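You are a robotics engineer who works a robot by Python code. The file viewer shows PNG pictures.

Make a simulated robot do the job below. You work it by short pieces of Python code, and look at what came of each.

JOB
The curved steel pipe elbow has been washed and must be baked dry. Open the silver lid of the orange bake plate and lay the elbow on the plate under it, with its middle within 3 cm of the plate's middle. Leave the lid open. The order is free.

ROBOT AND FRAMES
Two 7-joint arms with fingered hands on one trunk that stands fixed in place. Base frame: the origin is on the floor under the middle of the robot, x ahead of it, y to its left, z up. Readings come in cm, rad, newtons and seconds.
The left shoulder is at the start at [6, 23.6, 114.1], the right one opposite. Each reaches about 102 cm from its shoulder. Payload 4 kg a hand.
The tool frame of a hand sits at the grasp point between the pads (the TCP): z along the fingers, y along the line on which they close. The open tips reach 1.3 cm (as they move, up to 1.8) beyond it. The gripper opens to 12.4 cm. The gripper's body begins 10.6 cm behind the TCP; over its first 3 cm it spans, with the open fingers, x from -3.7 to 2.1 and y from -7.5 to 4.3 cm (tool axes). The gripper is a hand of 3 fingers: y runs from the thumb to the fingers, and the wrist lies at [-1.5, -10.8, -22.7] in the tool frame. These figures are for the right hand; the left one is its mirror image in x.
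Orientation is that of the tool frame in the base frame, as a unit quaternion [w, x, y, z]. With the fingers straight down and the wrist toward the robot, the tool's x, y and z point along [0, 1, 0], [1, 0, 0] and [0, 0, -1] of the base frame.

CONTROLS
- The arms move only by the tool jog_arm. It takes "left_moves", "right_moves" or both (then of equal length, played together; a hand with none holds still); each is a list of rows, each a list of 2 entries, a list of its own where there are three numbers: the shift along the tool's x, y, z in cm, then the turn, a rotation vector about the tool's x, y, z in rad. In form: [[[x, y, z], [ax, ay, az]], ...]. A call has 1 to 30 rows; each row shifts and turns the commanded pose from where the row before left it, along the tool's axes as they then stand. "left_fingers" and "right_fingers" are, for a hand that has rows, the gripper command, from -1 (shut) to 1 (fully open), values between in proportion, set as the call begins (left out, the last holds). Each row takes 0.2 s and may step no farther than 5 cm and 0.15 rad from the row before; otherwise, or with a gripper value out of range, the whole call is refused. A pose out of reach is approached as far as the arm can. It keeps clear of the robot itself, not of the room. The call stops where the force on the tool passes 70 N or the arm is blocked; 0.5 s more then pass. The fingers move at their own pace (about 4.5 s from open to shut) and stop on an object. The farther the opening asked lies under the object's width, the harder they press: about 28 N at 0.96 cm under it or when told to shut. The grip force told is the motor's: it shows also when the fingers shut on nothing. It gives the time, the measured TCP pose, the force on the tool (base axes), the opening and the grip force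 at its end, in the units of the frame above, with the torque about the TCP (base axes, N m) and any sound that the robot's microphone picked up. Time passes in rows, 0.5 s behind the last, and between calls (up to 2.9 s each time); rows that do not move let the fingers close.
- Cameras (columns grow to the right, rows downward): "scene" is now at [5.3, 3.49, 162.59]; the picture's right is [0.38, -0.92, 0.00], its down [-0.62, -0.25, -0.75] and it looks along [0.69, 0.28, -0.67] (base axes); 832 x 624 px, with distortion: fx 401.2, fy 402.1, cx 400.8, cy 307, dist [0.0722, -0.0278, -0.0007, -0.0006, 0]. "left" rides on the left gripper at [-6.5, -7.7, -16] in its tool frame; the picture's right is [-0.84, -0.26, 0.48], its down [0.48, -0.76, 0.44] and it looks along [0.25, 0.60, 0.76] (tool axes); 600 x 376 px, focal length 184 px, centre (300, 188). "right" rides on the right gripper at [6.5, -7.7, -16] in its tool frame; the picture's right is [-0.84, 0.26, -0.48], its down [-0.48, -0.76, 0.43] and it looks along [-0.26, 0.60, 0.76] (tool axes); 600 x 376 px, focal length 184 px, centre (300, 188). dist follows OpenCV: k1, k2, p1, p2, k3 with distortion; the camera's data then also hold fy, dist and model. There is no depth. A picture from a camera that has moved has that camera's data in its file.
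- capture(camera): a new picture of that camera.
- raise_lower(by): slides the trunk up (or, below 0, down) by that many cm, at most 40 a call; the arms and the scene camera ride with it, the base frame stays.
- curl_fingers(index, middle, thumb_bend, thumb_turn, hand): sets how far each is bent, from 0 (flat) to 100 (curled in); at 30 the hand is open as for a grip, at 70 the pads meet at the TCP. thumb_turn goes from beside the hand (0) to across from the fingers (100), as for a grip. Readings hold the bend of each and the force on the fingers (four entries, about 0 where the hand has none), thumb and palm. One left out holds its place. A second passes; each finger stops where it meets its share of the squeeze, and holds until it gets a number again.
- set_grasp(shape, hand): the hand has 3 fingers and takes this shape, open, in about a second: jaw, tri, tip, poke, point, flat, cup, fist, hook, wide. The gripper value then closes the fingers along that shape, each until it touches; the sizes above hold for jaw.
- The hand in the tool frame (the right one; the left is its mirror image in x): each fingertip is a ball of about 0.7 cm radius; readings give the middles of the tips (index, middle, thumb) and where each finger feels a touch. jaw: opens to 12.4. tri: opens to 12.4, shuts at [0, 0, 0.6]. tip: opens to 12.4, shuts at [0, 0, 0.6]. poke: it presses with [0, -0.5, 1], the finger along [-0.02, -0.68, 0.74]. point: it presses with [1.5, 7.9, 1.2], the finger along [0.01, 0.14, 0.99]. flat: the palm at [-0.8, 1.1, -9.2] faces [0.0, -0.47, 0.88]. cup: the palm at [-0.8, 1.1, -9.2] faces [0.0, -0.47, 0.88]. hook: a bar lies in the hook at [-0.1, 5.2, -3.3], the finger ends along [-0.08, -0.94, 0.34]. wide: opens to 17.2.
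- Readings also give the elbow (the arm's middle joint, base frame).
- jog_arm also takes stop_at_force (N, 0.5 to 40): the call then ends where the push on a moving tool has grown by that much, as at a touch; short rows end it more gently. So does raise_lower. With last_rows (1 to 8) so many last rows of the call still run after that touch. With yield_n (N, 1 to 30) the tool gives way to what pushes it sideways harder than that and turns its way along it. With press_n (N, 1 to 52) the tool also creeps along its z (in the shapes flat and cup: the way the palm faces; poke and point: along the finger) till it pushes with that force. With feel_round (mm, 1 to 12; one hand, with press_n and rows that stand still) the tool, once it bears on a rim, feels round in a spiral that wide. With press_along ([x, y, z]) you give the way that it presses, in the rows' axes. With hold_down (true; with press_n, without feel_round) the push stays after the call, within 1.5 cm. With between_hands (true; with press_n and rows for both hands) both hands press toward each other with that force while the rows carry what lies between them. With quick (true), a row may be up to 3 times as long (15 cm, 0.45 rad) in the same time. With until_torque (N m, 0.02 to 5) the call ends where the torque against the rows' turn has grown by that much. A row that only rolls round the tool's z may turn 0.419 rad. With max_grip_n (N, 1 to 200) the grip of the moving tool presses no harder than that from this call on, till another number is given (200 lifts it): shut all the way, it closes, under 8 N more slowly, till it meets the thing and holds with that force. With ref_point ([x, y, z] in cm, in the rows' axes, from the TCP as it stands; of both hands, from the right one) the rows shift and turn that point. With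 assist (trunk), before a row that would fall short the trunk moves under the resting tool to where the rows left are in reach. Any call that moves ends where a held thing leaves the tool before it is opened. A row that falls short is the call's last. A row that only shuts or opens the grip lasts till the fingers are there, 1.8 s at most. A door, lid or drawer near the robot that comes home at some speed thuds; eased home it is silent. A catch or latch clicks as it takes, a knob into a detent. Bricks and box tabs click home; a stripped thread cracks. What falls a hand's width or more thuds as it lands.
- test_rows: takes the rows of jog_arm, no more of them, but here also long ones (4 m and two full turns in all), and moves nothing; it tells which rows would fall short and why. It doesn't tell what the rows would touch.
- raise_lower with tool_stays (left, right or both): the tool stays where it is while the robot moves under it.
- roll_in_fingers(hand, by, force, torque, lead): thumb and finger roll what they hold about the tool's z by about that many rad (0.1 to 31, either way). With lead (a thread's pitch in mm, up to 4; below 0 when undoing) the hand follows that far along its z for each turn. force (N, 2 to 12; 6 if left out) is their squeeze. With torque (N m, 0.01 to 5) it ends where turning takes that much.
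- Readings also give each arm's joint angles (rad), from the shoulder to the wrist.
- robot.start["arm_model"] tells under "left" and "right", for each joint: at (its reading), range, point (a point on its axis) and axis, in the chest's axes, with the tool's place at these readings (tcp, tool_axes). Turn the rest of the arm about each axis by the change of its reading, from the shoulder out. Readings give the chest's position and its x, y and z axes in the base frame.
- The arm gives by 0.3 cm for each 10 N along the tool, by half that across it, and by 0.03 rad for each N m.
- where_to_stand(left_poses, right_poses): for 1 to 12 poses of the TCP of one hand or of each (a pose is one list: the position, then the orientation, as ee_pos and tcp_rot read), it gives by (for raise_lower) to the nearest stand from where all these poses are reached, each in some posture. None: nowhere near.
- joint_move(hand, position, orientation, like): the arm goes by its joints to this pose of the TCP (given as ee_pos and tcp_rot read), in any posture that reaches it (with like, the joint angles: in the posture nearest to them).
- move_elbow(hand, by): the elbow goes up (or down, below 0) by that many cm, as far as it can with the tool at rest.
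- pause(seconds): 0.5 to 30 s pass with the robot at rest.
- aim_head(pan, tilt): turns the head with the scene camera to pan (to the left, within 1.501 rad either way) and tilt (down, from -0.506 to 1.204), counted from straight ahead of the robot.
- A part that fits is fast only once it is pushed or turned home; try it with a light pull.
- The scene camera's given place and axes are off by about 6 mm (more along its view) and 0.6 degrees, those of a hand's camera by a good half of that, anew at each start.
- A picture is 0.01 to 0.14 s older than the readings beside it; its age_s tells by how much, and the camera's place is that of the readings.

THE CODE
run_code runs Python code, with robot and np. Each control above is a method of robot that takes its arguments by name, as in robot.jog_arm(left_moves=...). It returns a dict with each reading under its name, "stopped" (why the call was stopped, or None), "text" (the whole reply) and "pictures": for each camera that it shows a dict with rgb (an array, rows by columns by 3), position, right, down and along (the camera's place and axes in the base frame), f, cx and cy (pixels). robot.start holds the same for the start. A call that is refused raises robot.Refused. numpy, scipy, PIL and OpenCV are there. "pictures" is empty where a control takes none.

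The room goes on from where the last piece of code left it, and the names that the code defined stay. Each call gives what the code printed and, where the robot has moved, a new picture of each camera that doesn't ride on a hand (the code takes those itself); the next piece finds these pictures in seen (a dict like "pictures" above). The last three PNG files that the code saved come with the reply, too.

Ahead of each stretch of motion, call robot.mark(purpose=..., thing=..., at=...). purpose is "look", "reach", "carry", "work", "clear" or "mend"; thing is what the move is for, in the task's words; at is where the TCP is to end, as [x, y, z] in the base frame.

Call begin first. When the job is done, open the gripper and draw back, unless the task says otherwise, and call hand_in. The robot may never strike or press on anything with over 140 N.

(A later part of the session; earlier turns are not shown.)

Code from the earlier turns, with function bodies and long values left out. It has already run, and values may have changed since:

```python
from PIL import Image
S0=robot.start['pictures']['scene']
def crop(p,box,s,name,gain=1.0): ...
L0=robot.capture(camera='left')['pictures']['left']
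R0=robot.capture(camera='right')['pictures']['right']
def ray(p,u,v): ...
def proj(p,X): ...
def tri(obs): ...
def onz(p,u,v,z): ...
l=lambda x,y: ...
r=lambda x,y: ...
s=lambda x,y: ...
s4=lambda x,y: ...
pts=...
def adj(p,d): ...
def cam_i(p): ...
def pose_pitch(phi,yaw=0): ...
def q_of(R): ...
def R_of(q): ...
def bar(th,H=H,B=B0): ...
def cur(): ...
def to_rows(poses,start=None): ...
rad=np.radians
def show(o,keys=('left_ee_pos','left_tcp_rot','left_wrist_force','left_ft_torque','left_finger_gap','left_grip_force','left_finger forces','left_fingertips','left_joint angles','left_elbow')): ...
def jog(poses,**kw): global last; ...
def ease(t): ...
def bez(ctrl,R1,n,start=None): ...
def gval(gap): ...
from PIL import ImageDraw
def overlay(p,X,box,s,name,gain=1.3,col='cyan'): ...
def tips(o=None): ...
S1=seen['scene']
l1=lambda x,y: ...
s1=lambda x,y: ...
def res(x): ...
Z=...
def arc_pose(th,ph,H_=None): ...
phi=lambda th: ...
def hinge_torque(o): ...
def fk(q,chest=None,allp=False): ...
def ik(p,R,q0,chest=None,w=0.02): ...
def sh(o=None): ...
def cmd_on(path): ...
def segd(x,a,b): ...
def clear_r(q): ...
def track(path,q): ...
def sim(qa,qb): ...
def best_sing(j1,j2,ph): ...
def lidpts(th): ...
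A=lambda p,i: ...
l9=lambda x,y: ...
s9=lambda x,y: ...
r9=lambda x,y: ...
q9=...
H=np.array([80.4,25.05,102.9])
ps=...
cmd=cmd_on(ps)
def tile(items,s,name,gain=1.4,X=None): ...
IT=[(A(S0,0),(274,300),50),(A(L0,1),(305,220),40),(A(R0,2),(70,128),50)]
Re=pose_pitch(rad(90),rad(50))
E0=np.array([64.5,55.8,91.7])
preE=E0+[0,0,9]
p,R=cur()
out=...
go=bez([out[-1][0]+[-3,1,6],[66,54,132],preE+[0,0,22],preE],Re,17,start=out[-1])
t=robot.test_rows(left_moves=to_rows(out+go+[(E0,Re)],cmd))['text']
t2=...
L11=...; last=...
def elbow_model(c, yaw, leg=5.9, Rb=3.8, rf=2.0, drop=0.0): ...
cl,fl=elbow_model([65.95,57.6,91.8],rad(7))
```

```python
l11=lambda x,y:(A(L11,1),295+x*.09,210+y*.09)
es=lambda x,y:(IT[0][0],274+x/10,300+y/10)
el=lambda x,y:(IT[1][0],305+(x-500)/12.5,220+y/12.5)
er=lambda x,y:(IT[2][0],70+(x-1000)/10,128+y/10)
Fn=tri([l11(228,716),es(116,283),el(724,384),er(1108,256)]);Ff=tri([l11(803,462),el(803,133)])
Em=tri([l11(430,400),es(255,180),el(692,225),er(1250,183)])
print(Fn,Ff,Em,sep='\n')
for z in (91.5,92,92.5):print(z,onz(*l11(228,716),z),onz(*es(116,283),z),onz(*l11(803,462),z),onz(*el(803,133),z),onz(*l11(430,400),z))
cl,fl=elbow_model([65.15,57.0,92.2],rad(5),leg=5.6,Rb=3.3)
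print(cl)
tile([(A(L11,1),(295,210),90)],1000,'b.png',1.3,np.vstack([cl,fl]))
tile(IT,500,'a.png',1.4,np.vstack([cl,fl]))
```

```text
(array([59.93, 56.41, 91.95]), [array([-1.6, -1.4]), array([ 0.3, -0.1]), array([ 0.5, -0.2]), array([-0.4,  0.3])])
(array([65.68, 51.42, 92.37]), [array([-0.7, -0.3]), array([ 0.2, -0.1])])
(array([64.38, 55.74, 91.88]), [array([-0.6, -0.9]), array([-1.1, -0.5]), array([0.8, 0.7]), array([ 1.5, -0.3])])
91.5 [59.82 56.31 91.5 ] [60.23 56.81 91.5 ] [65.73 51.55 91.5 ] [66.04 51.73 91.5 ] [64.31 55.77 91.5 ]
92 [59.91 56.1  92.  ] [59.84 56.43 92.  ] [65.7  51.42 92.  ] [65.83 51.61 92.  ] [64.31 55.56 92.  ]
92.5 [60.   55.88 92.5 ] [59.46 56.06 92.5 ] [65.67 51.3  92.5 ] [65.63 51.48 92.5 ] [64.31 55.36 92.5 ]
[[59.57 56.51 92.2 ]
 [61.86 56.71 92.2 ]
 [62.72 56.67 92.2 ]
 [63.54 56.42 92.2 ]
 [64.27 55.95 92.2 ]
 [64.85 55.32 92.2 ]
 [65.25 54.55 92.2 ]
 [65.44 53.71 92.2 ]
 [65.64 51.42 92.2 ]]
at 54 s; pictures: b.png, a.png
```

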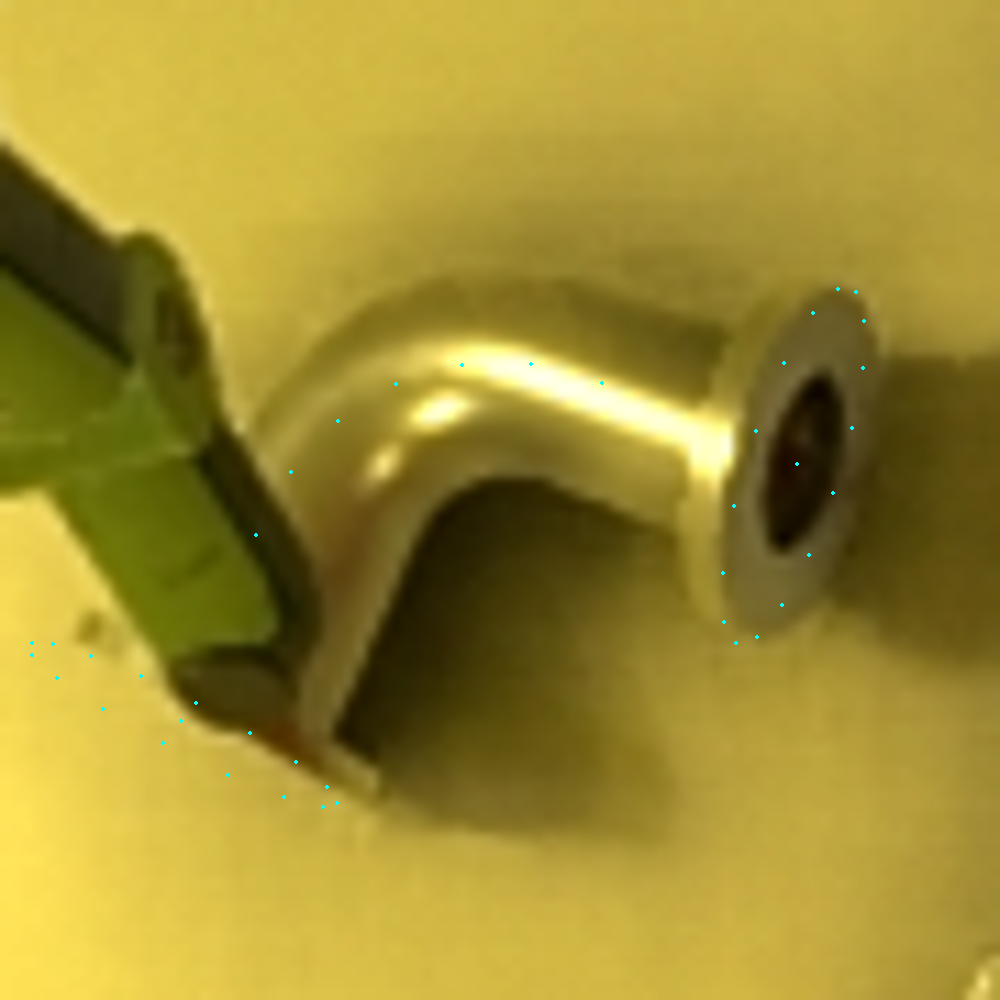

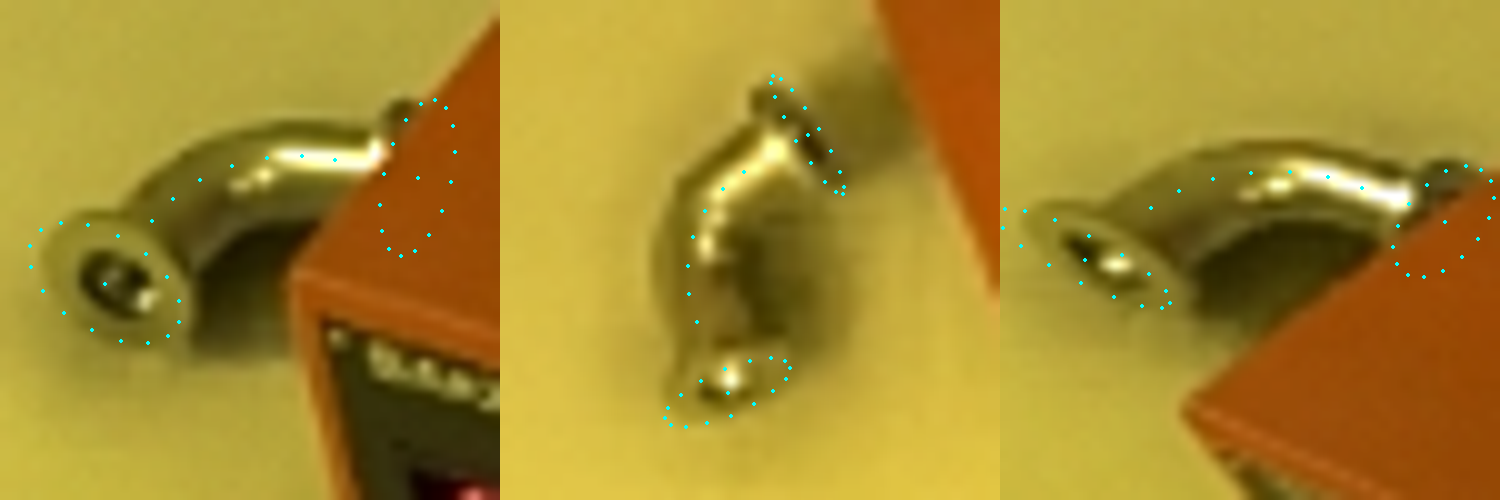

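```python
E1=np.array([64.3,55.7,91.85])
robot.mark(purpose='reach',thing='steel pipe elbow',at=[float(v) for v in E1])
jog(bez([E1],Re,7),stop_at_force=5)
print(last['stopped'],cur()[0],last['left_wrist_force'],last['left_finger forces'],last.get('left_touch'))
if last['stopped'] is None and np.linalg.norm(last['left_wrist_force'])<3:
    last=robot.jog_arm(left_moves=[Z]*3,left_fingers=-1,max_grip_n=20)
sh()
L12=robot.capture(camera='left')['pictures']['left']
crop(L12,(230,150,430,320),6,'b.png',1.4)
```

```text
None [64.26 55.78 91.74] [-0.2, 0.1, -0.7] [0.0, 0.0, 0.1, 0.0, 0.0, 0.0] None
time: 60.0
left_ee_pos: [64.27, 55.77, 91.74]
left_tcp_rot: [0.0, 0.341, 0.94, 0.001]
left_wrist_force: [0.9, -0.1, 0.2]
left_mean force: [0.09, 0.04, 0.07]
left_ft_torque: [0.0, -0.03, 0.02]
left_finger_gap: 3.09
left_grip_force: 14.2
left_shape: jaw
left_bend: [59.0, 59.0, 61.0, 100.0]
left_finger forces: [8.2, 3.7, 0.0, 0.1, 12.8, 0.0]
left_fingertips: [[-0.75, 2.46, 0.52], [0.9, 2.36, 0.46], [0.0, -1.98, 0.72]]
left_touch: [[-0.48, 1.99, 0.53], [0.71, 2.0, 0.45], [-0.07, -1.26, -0.1]]
left_joint angles: [0.883, 0.805, 0.569, 1.717, -1.969, 0.782, 1.824]
left_elbow: [27.24, 53.5, 137.89]
left joints allow a turn about the tool's z of: [0.698, -2.269]
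chest position: [0.28, 0.12, 122.03]
at 60 s; pictures: scene, b.png
```

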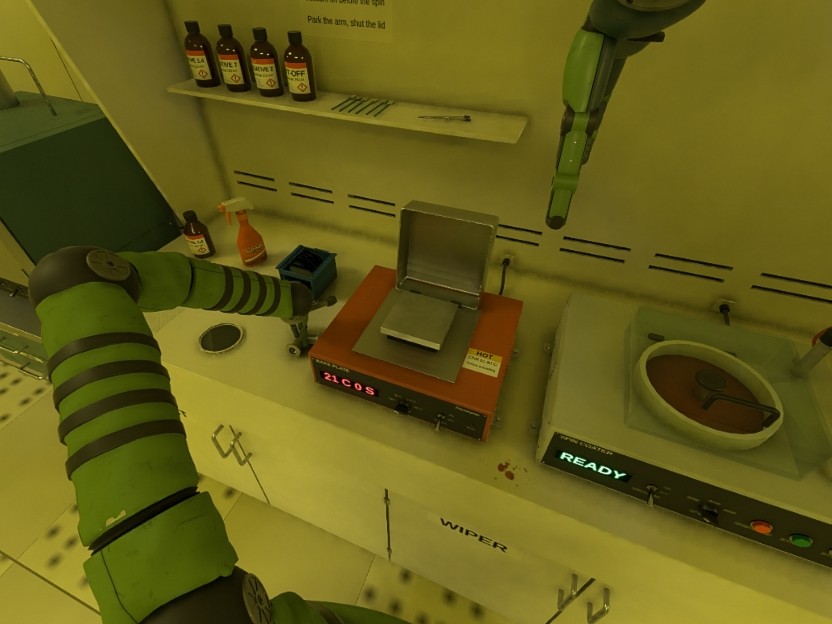

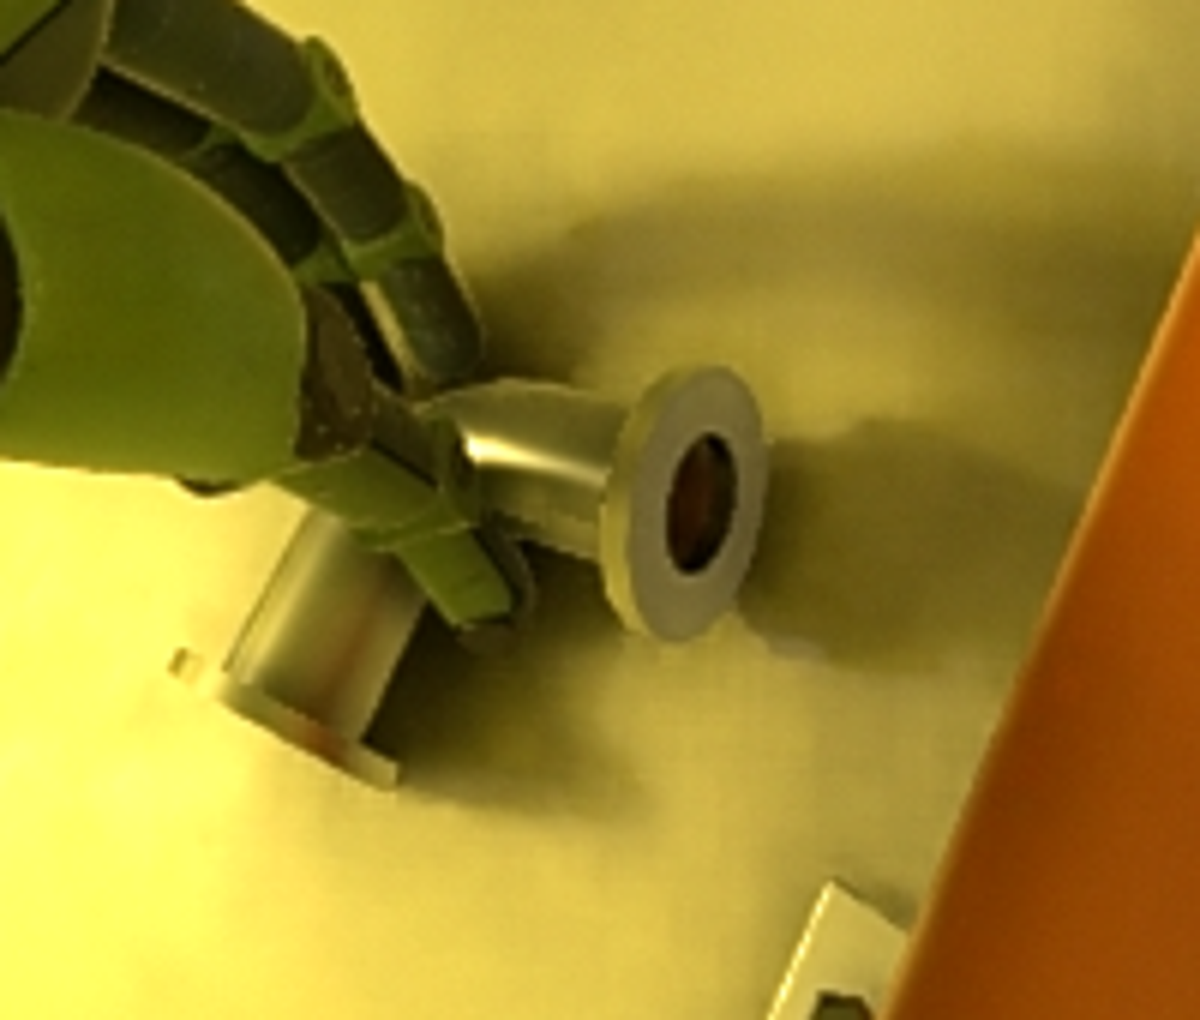

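```python
PC=np.array([69.75,25.13,106.6]);Rp=pose_pitch(rad(90),rad(25))
mid_t=np.array([0,-1.0,0])
PL=PC-Rp.apply(mid_t)+[0,0,1.6]
p,R=cur()
up=[(p+[0,0,h],R) for h in (0,0.4,1.2,2.4,4)]
go=bez([p+[0,0,24],p+[1,-5,27],PL+[0,1,12],PL+[0,0,2.5]],Rp,18,start=up[-1])
t=robot.test_rows(left_moves=to_rows(up+go))['text'];print(t);print(np.array([x for x,_ in go]))
robot.mark(purpose='carry',thing='steel pipe elbow',at=[float(v) for v in PL])
if t.startswith('every'):
    jog(up);sh()
    if last['stopped'] is None and abs(last['left_finger_gap']-3.05)<0.3 and last['left_grip_force']>12:
        last=robot.jog_arm(left_moves=to_rows(go,up[-1]));sh()
L13=robot.capture(camera='left')['pictures']['left']
R13=robot.capture(camera='right')['pictures']['right']
crop(L13,(200,130,500,376),4,'b.png',1.4)
crop(R13,(95,90,275,240),6,'c.png',1.3)
```

```text
every row is in reach
left fingertips at the last pose, as now bent (base frame): [[73.1, 25.7, 110.1], [72.3, 27.4, 110.2], [68.8, 24.6, 109.8]]
[[ 64.27  55.76  97.29]
 [ 64.28  55.7   99.25]
 [ 64.32  55.55 101.54]
 [ 64.38  55.23 104.12]
 [ 64.51  54.61 106.89]
 [ 64.75  53.51 109.71]
 [ 65.12  51.74 112.33]
 [ 65.65  49.27 114.43]
 [ 66.29  46.34 115.89]
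 [ 66.97  43.19 116.76]
 [ 67.66  40.   117.15]
 [ 68.33  36.88 117.15]
 [ 68.96  33.93 116.81]
 [ 69.54  31.22 116.13]
 [ 70.02  28.89 115.12]
 [ 70.39  27.07 113.77]
 [ 70.6   25.96 112.19]
 [ 70.66  25.55 110.7 ]]
time: 61.5
left_ee_pos: [64.35, 55.84, 95.56]
left_tcp_rot: [0.0, 0.341, 0.94, 0.001]
left_wrist_force: [0.6, 0.3, -1.4]
left_ft_torque: [0.03, -0.03, 0.02]
left_finger_gap: 3.06
left_grip_force: 20.0
left_shape: jaw
left_bend: [60.0, 59.0, 61.0, 100.0]
left_finger forces: [11.4, 6.6, 0.0, 0.1, 18.2, 0.0]
left_fingertips: [[-0.82, 2.32, 0.49], [0.89, 2.37, 0.55], [0.09, -1.9, 0.78]]
left_touch: [[-0.56, 2.03, 0.53], [0.72, 2.02, 0.58], [0.03, -1.12, -0.13]]
left_joint angles: [0.89, 0.737, 0.604, 1.731, -1.88, 0.791, 1.752]
left_elbow: [26.18, 52.62, 140.48]
left joints allow a turn about the tool's z of: [0.524, -2.269]
chest position: [0.27, 0.13, 122.08]
time: 65.7
left_ee_pos: [70.55, 25.39, 110.66]
left_tcp_rot: [0.001, 0.538, 0.843, 0.002]
left_wrist_force: [1.0, 0.4, -1.4]
left_ft_torque: [0.03, -0.06, -0.01]
left_finger_gap: 3.04
left_grip_force: 19.8
left_shape: jaw
left_bend: [60.0, 59.0, 61.0, 100.0]
left_finger forces: [11.5, 6.0, 0.1, 0.0, 18.3, 0.1]
left_fingertips: [[-0.82, 2.32, 0.49], [1.03, 2.35, 0.5], [0.09, -1.9, 0.78]]
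left_touch: [[-0.62, 1.95, 0.51], [0.7, 1.98, 0.59], [-0.03, -1.1, -0.13]]
left_joint angles: [0.478, 0.684, 0.798, 1.765, -1.635, 1.002, 1.513]
left_elbow: [31.56, 42.84, 145.82]
left joints allow a turn about the tool's z of: [2.967, -2.269]
chest position: [0.25, 0.12, 122.16]
at 66 s; pictures: scene, b.png, c.png
```

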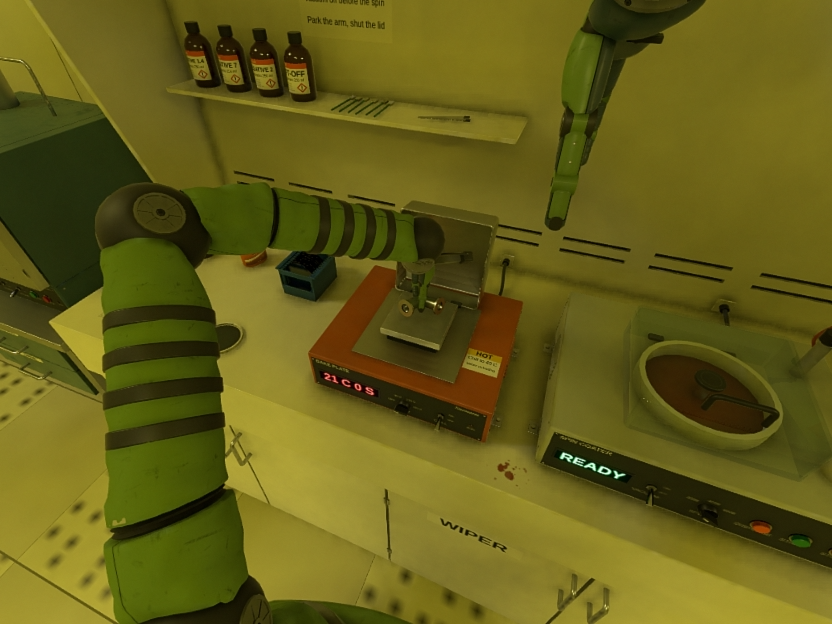

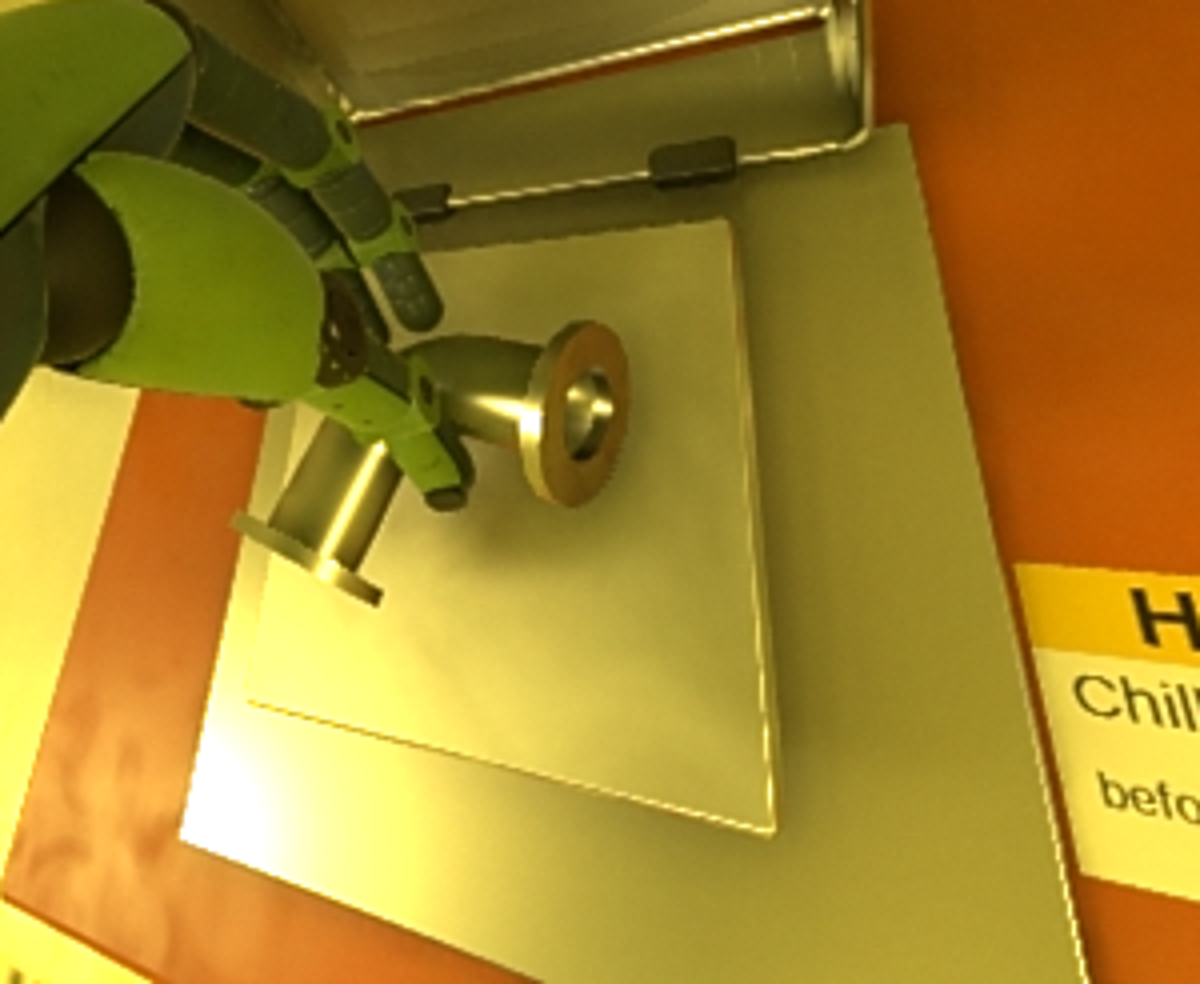

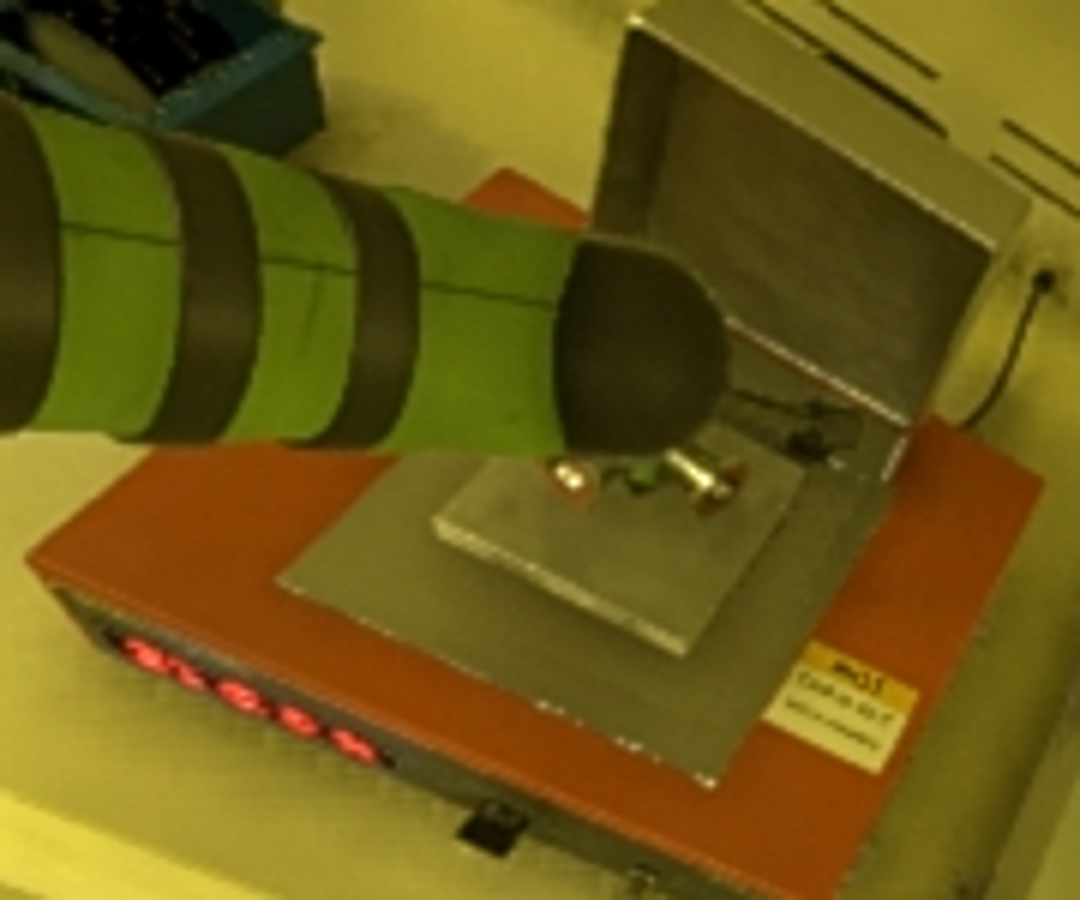

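```python
l13=lambda x,y:(A(L13,1),200+x/4,130+y/4)
for k,o in (('hp FL',l13(247,702)),('hp FR',l13(774,835)),('hp BR',l13(728,218))):print(k,tri(q9[k]+[o])[0])
p,R=cur()
dn=[(np.array([PL[0],PL[1],z]),Rp) for z in [110.1,109.5,109.0]+list(np.arange(108.75,107.0,-0.2))]
jog(dn,stop_at_force=3);sh()
L14=robot.capture(camera='left')['pictures']['left']
crop(L14,(200,130,500,376),4,'b.png',1.2)
```

```text
hp FL [ 62.74  32.08 106.64]
hp FR [ 62.75  18.15 106.78]
hp BR [ 76.64  18.2  106.43]
time: 67.8
left_ee_pos: [70.75, 25.61, 108.5]
left_tcp_rot: [-0.001, 0.538, 0.843, -0.002]
left_wrist_force: [0.5, -0.6, 0.9]
left_ft_torque: [-0.01, -0.02, -0.03]
left_finger_gap: 3.04
left_grip_force: 19.7
left_shape: jaw
left_bend: [60.0, 59.0, 61.0, 100.0]
left_finger forces: [11.6, 5.9, 0.0, 0.1, 19.4, 0.2]
left_fingertips: [[-0.82, 2.32, 0.49], [1.03, 2.35, 0.5], [0.09, -1.9, 0.78]]
left_touch: [[-0.53, 2.04, 0.49], [0.66, 1.96, 0.49], [-0.03, -1.09, -0.04]]
left_joint angles: [0.478, 0.71, 0.771, 1.766, -1.66, 0.983, 1.532]
left_elbow: [32.31, 43.33, 144.92]
left joints allow a turn about the tool's z of: [2.967, -2.443]
chest position: [0.24, 0.11, 122.16]
stopped in row 8 (left hand): the force on the tool changed by as much as was asked; the commanded pose now lies on the row's line, as far along as the tool got
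at 68 s; pictures: scene, b.png
```

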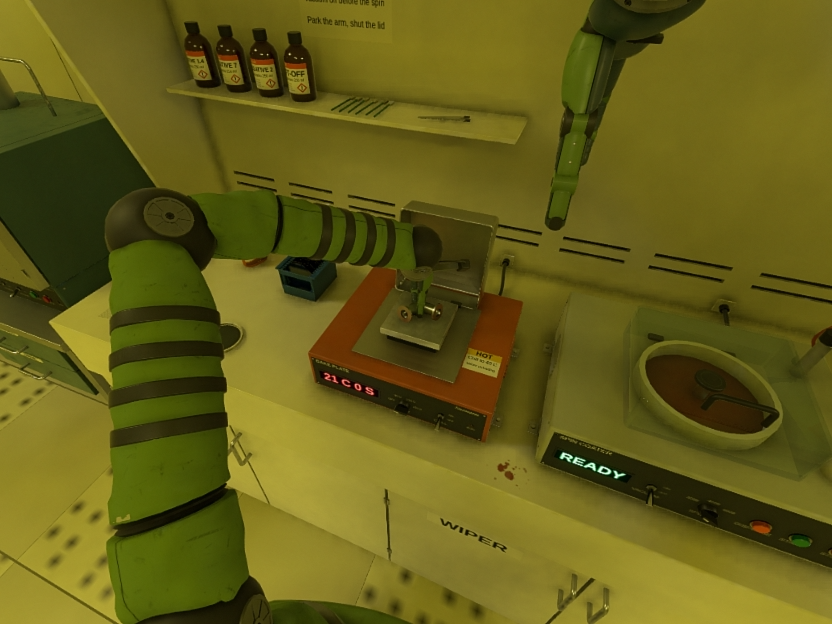

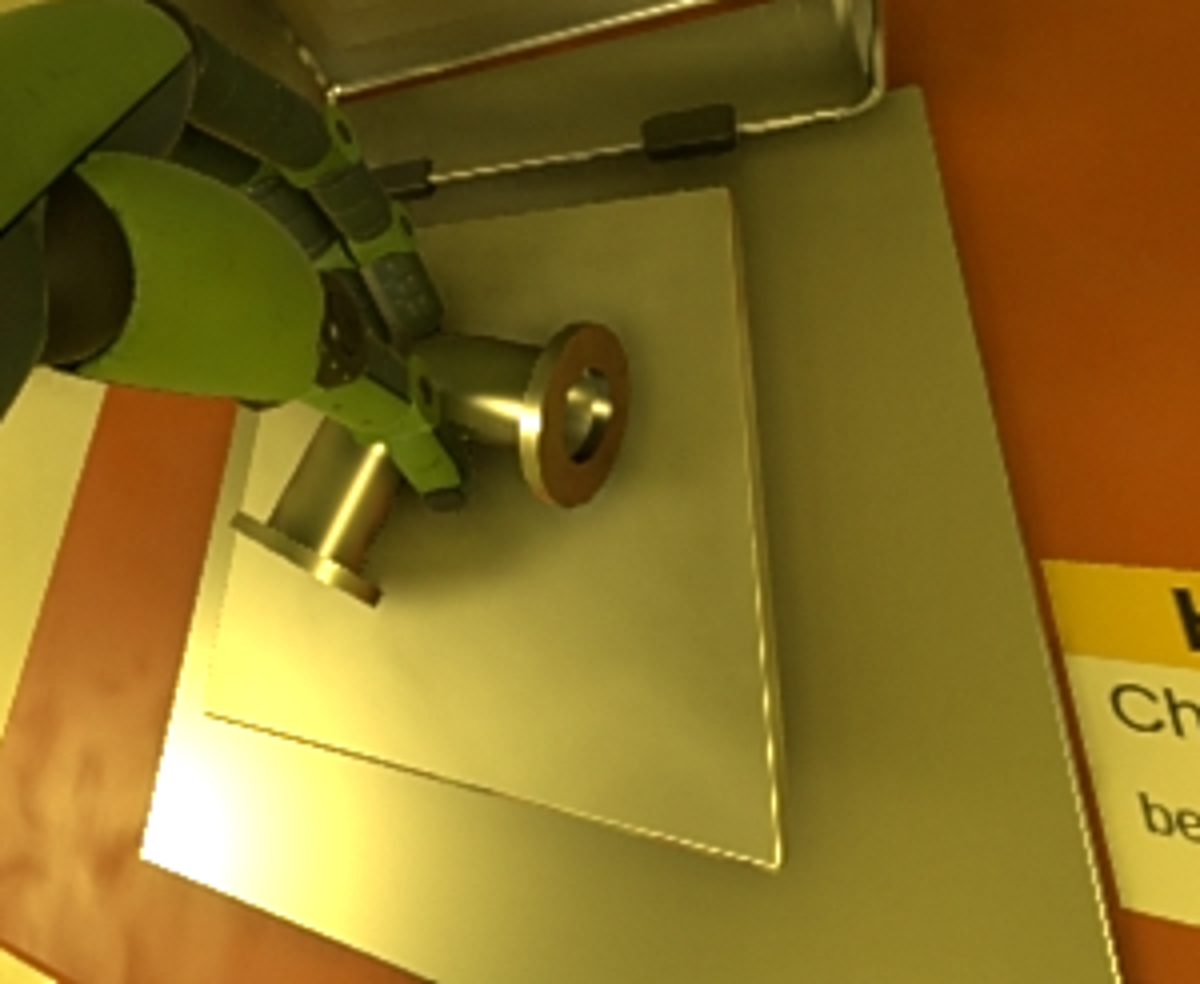

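```python
p,R=cur();end=np.array([58,45,130.])
up=[(p+[0,0,h],R) for h in (0,0,0,0,0,0.6,1.8,3.6)]
go=bez([p+[0,0,14],end],R,10,start=up[-1])
t=robot.test_rows(left_moves=to_rows(up+go))['text'];print(t)
robot.mark(purpose='clear',thing='steel pipe elbow',at=[float(v) for v in end])
if t.startswith('every'):
    jog(up+go,left_fingers=gval(6.5));sh()
L15=robot.capture(camera='left')['pictures']['left']
R15=robot.capture(camera='right')['pictures']['right']
S15=robot.capture(camera='scene')['pictures']['scene']
ring=[PC+[3*np.cos(a),3*np.sin(a),1.8] for a in np.linspace(0,6.28,17)]+[PC+[0,0,1.8]]
overlay(A(S15,0),ring,(340,190,520,390),5,'a.png',1.4)
overlay(A(L15,1),ring,(300,40,600,300),4,'b.png',1.3)
overlay(A(R15,2),ring,(135,80,275,230),7,'c.png',1.3)
```

```text
every row is in reach
left fingertips at the last pose, as now bent (base frame): [[60.3, 45.1, 129.6], [59.7, 46.8, 129.6], [56.1, 44.2, 129.3]]
time: 73.0
left_ee_pos: [57.99, 44.96, 130.02]
left_tcp_rot: [-0.001, 0.538, 0.843, -0.002]
left_wrist_force: [0.5, 0.1, 0.6]
left_ft_torque: [-0.02, -0.01, -0.01]
left_finger_gap: 6.57
left_grip_force: 0.1
left_shape: jaw
left_bend: [49.0, 49.0, 48.0, 100.0]
left_finger forces: [0.1, 0.1, 0.0, 0.0, 0.0, 0.1]
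left_fingertips: [[-0.79, 3.97, 0.48], [0.84, 4.03, 0.49], [0.02, -4.1, 0.59]]
left_joint angles: [1.131, 0.042, 1.005, 1.773, -0.749, 0.747, 0.592]
left_elbow: [10.6, 39.02, 158.57]
left joints allow a turn about the tool's z of: [2.443, -2.094]
chest position: [0.06, 0.09, 122.1]
at 73 s; pictures: scene, a.png, b.png, c.png
```

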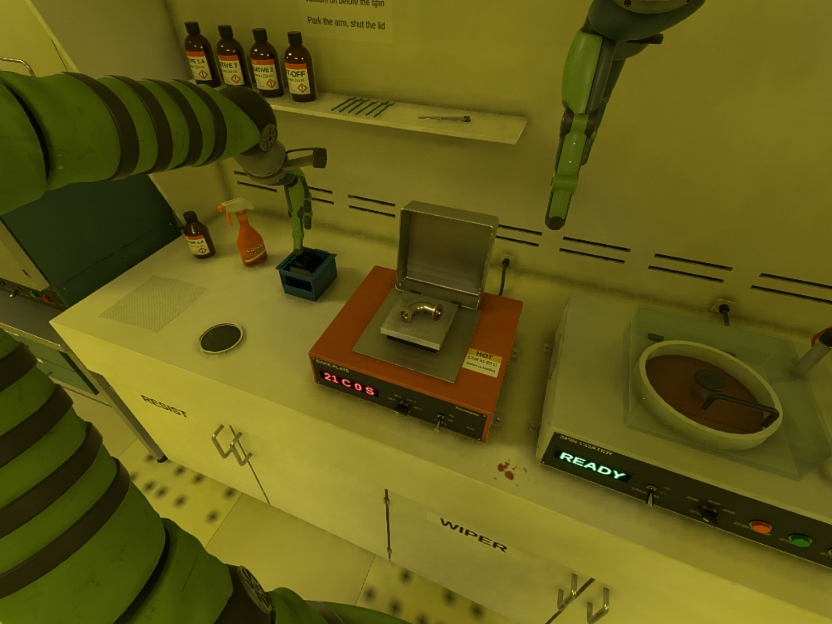

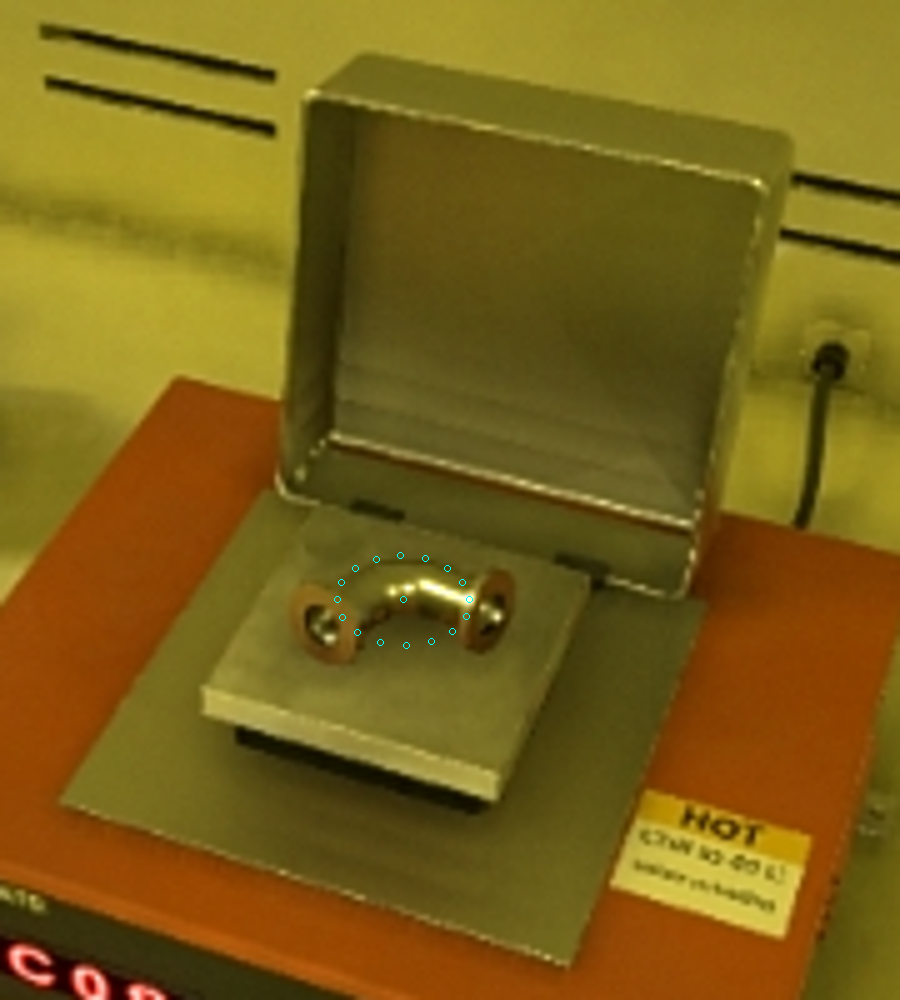

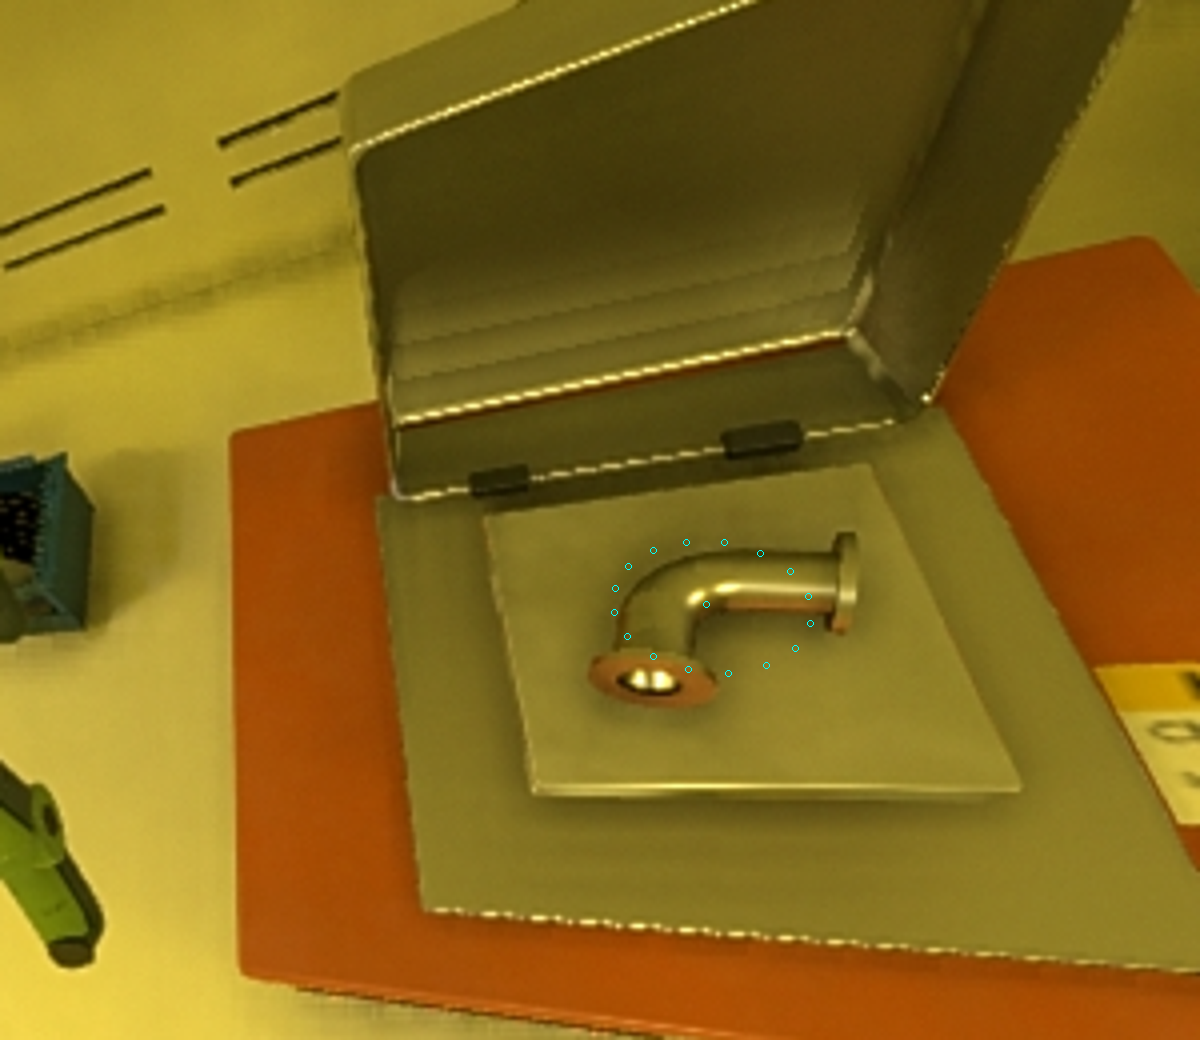

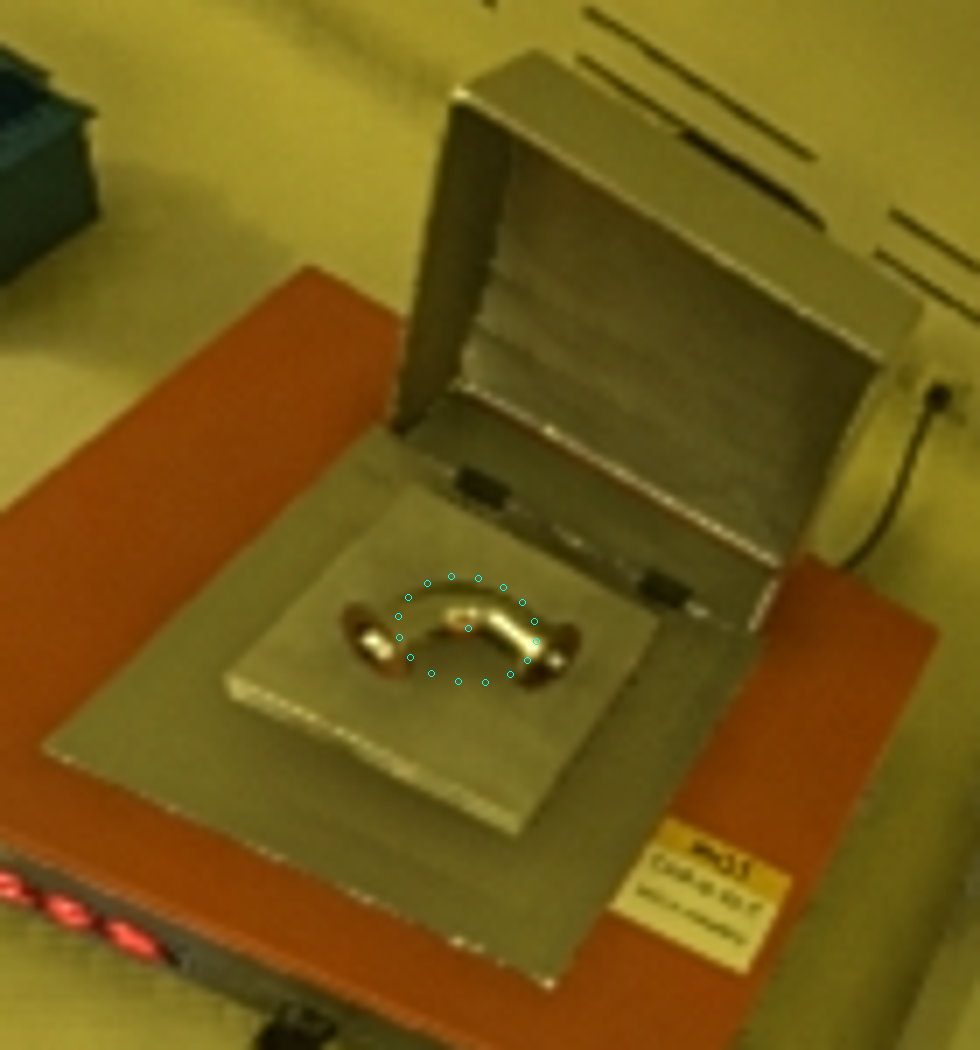

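```python
fs=lambda x,y:(A(S15,0),340+x/5,190+y/5)
fl_=lambda x,y:(A(L15,1),300+x/4,40+y/4)
fr=lambda x,y:(A(R15,2),135+x/7,80+y/7)
a=tri([fs(322,625),fl_(650,682),fr(374,644)])[0];b=tri([fs(492,613),fl_(851,582),fr(556,657)])[0];m=tri([fs(400,585),fl_(677,588),fr(468,607)])[0]
print(a,b,m)
for n,x in (('middle',(a+b+2*m)/4),('bend',m),('chord',(a+b)/2)):print(n,np.linalg.norm((x-PC)[:2]))
rim=tri([fs(311,96),fl_(353,150),fr(460,94)])[0];print('lid',np.degrees(np.arctan2(rim[2]-H[2],H[0]-rim[0])))
crop(np.vstack([S1['rgb'][345:450,300:510],S15['rgb'][345:450,300:510]]),(0,0,210,210),4,'a.png',1.6)
```

```text
[ 66.38  27.73 108.91] [ 70.15  21.03 108.82] [ 70.85  25.79 108.16]
middle 0.19609989969413233
bend 1.2826061907071664
chord 1.6625942073025166
lid 101.69193141381648
at 73 s; pictures: a.png
```

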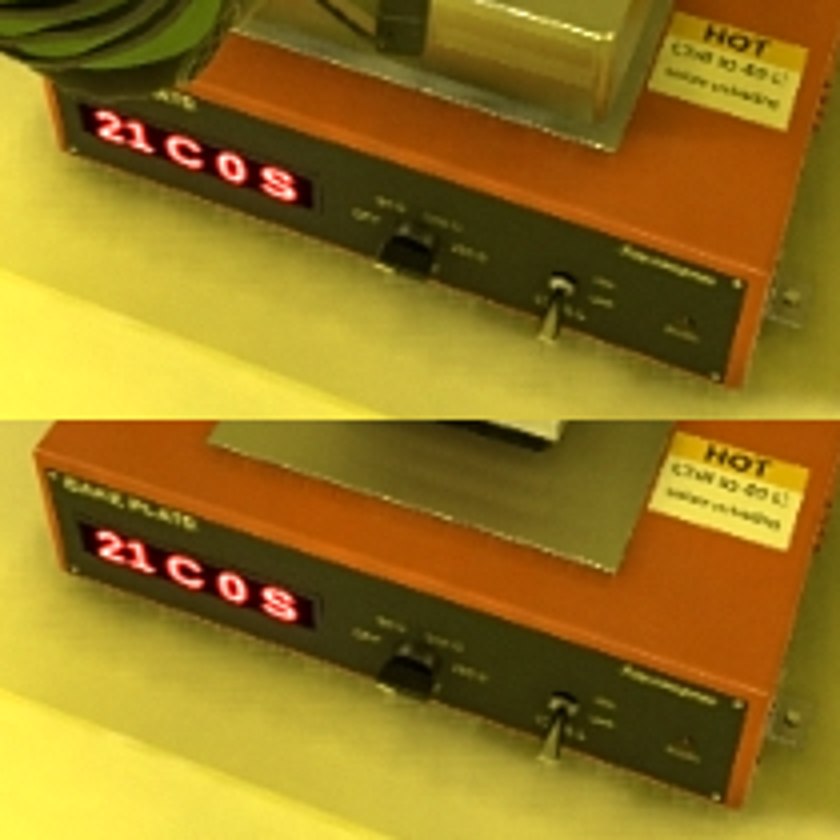

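Request:
hand_in()

```text
Handed in.
```

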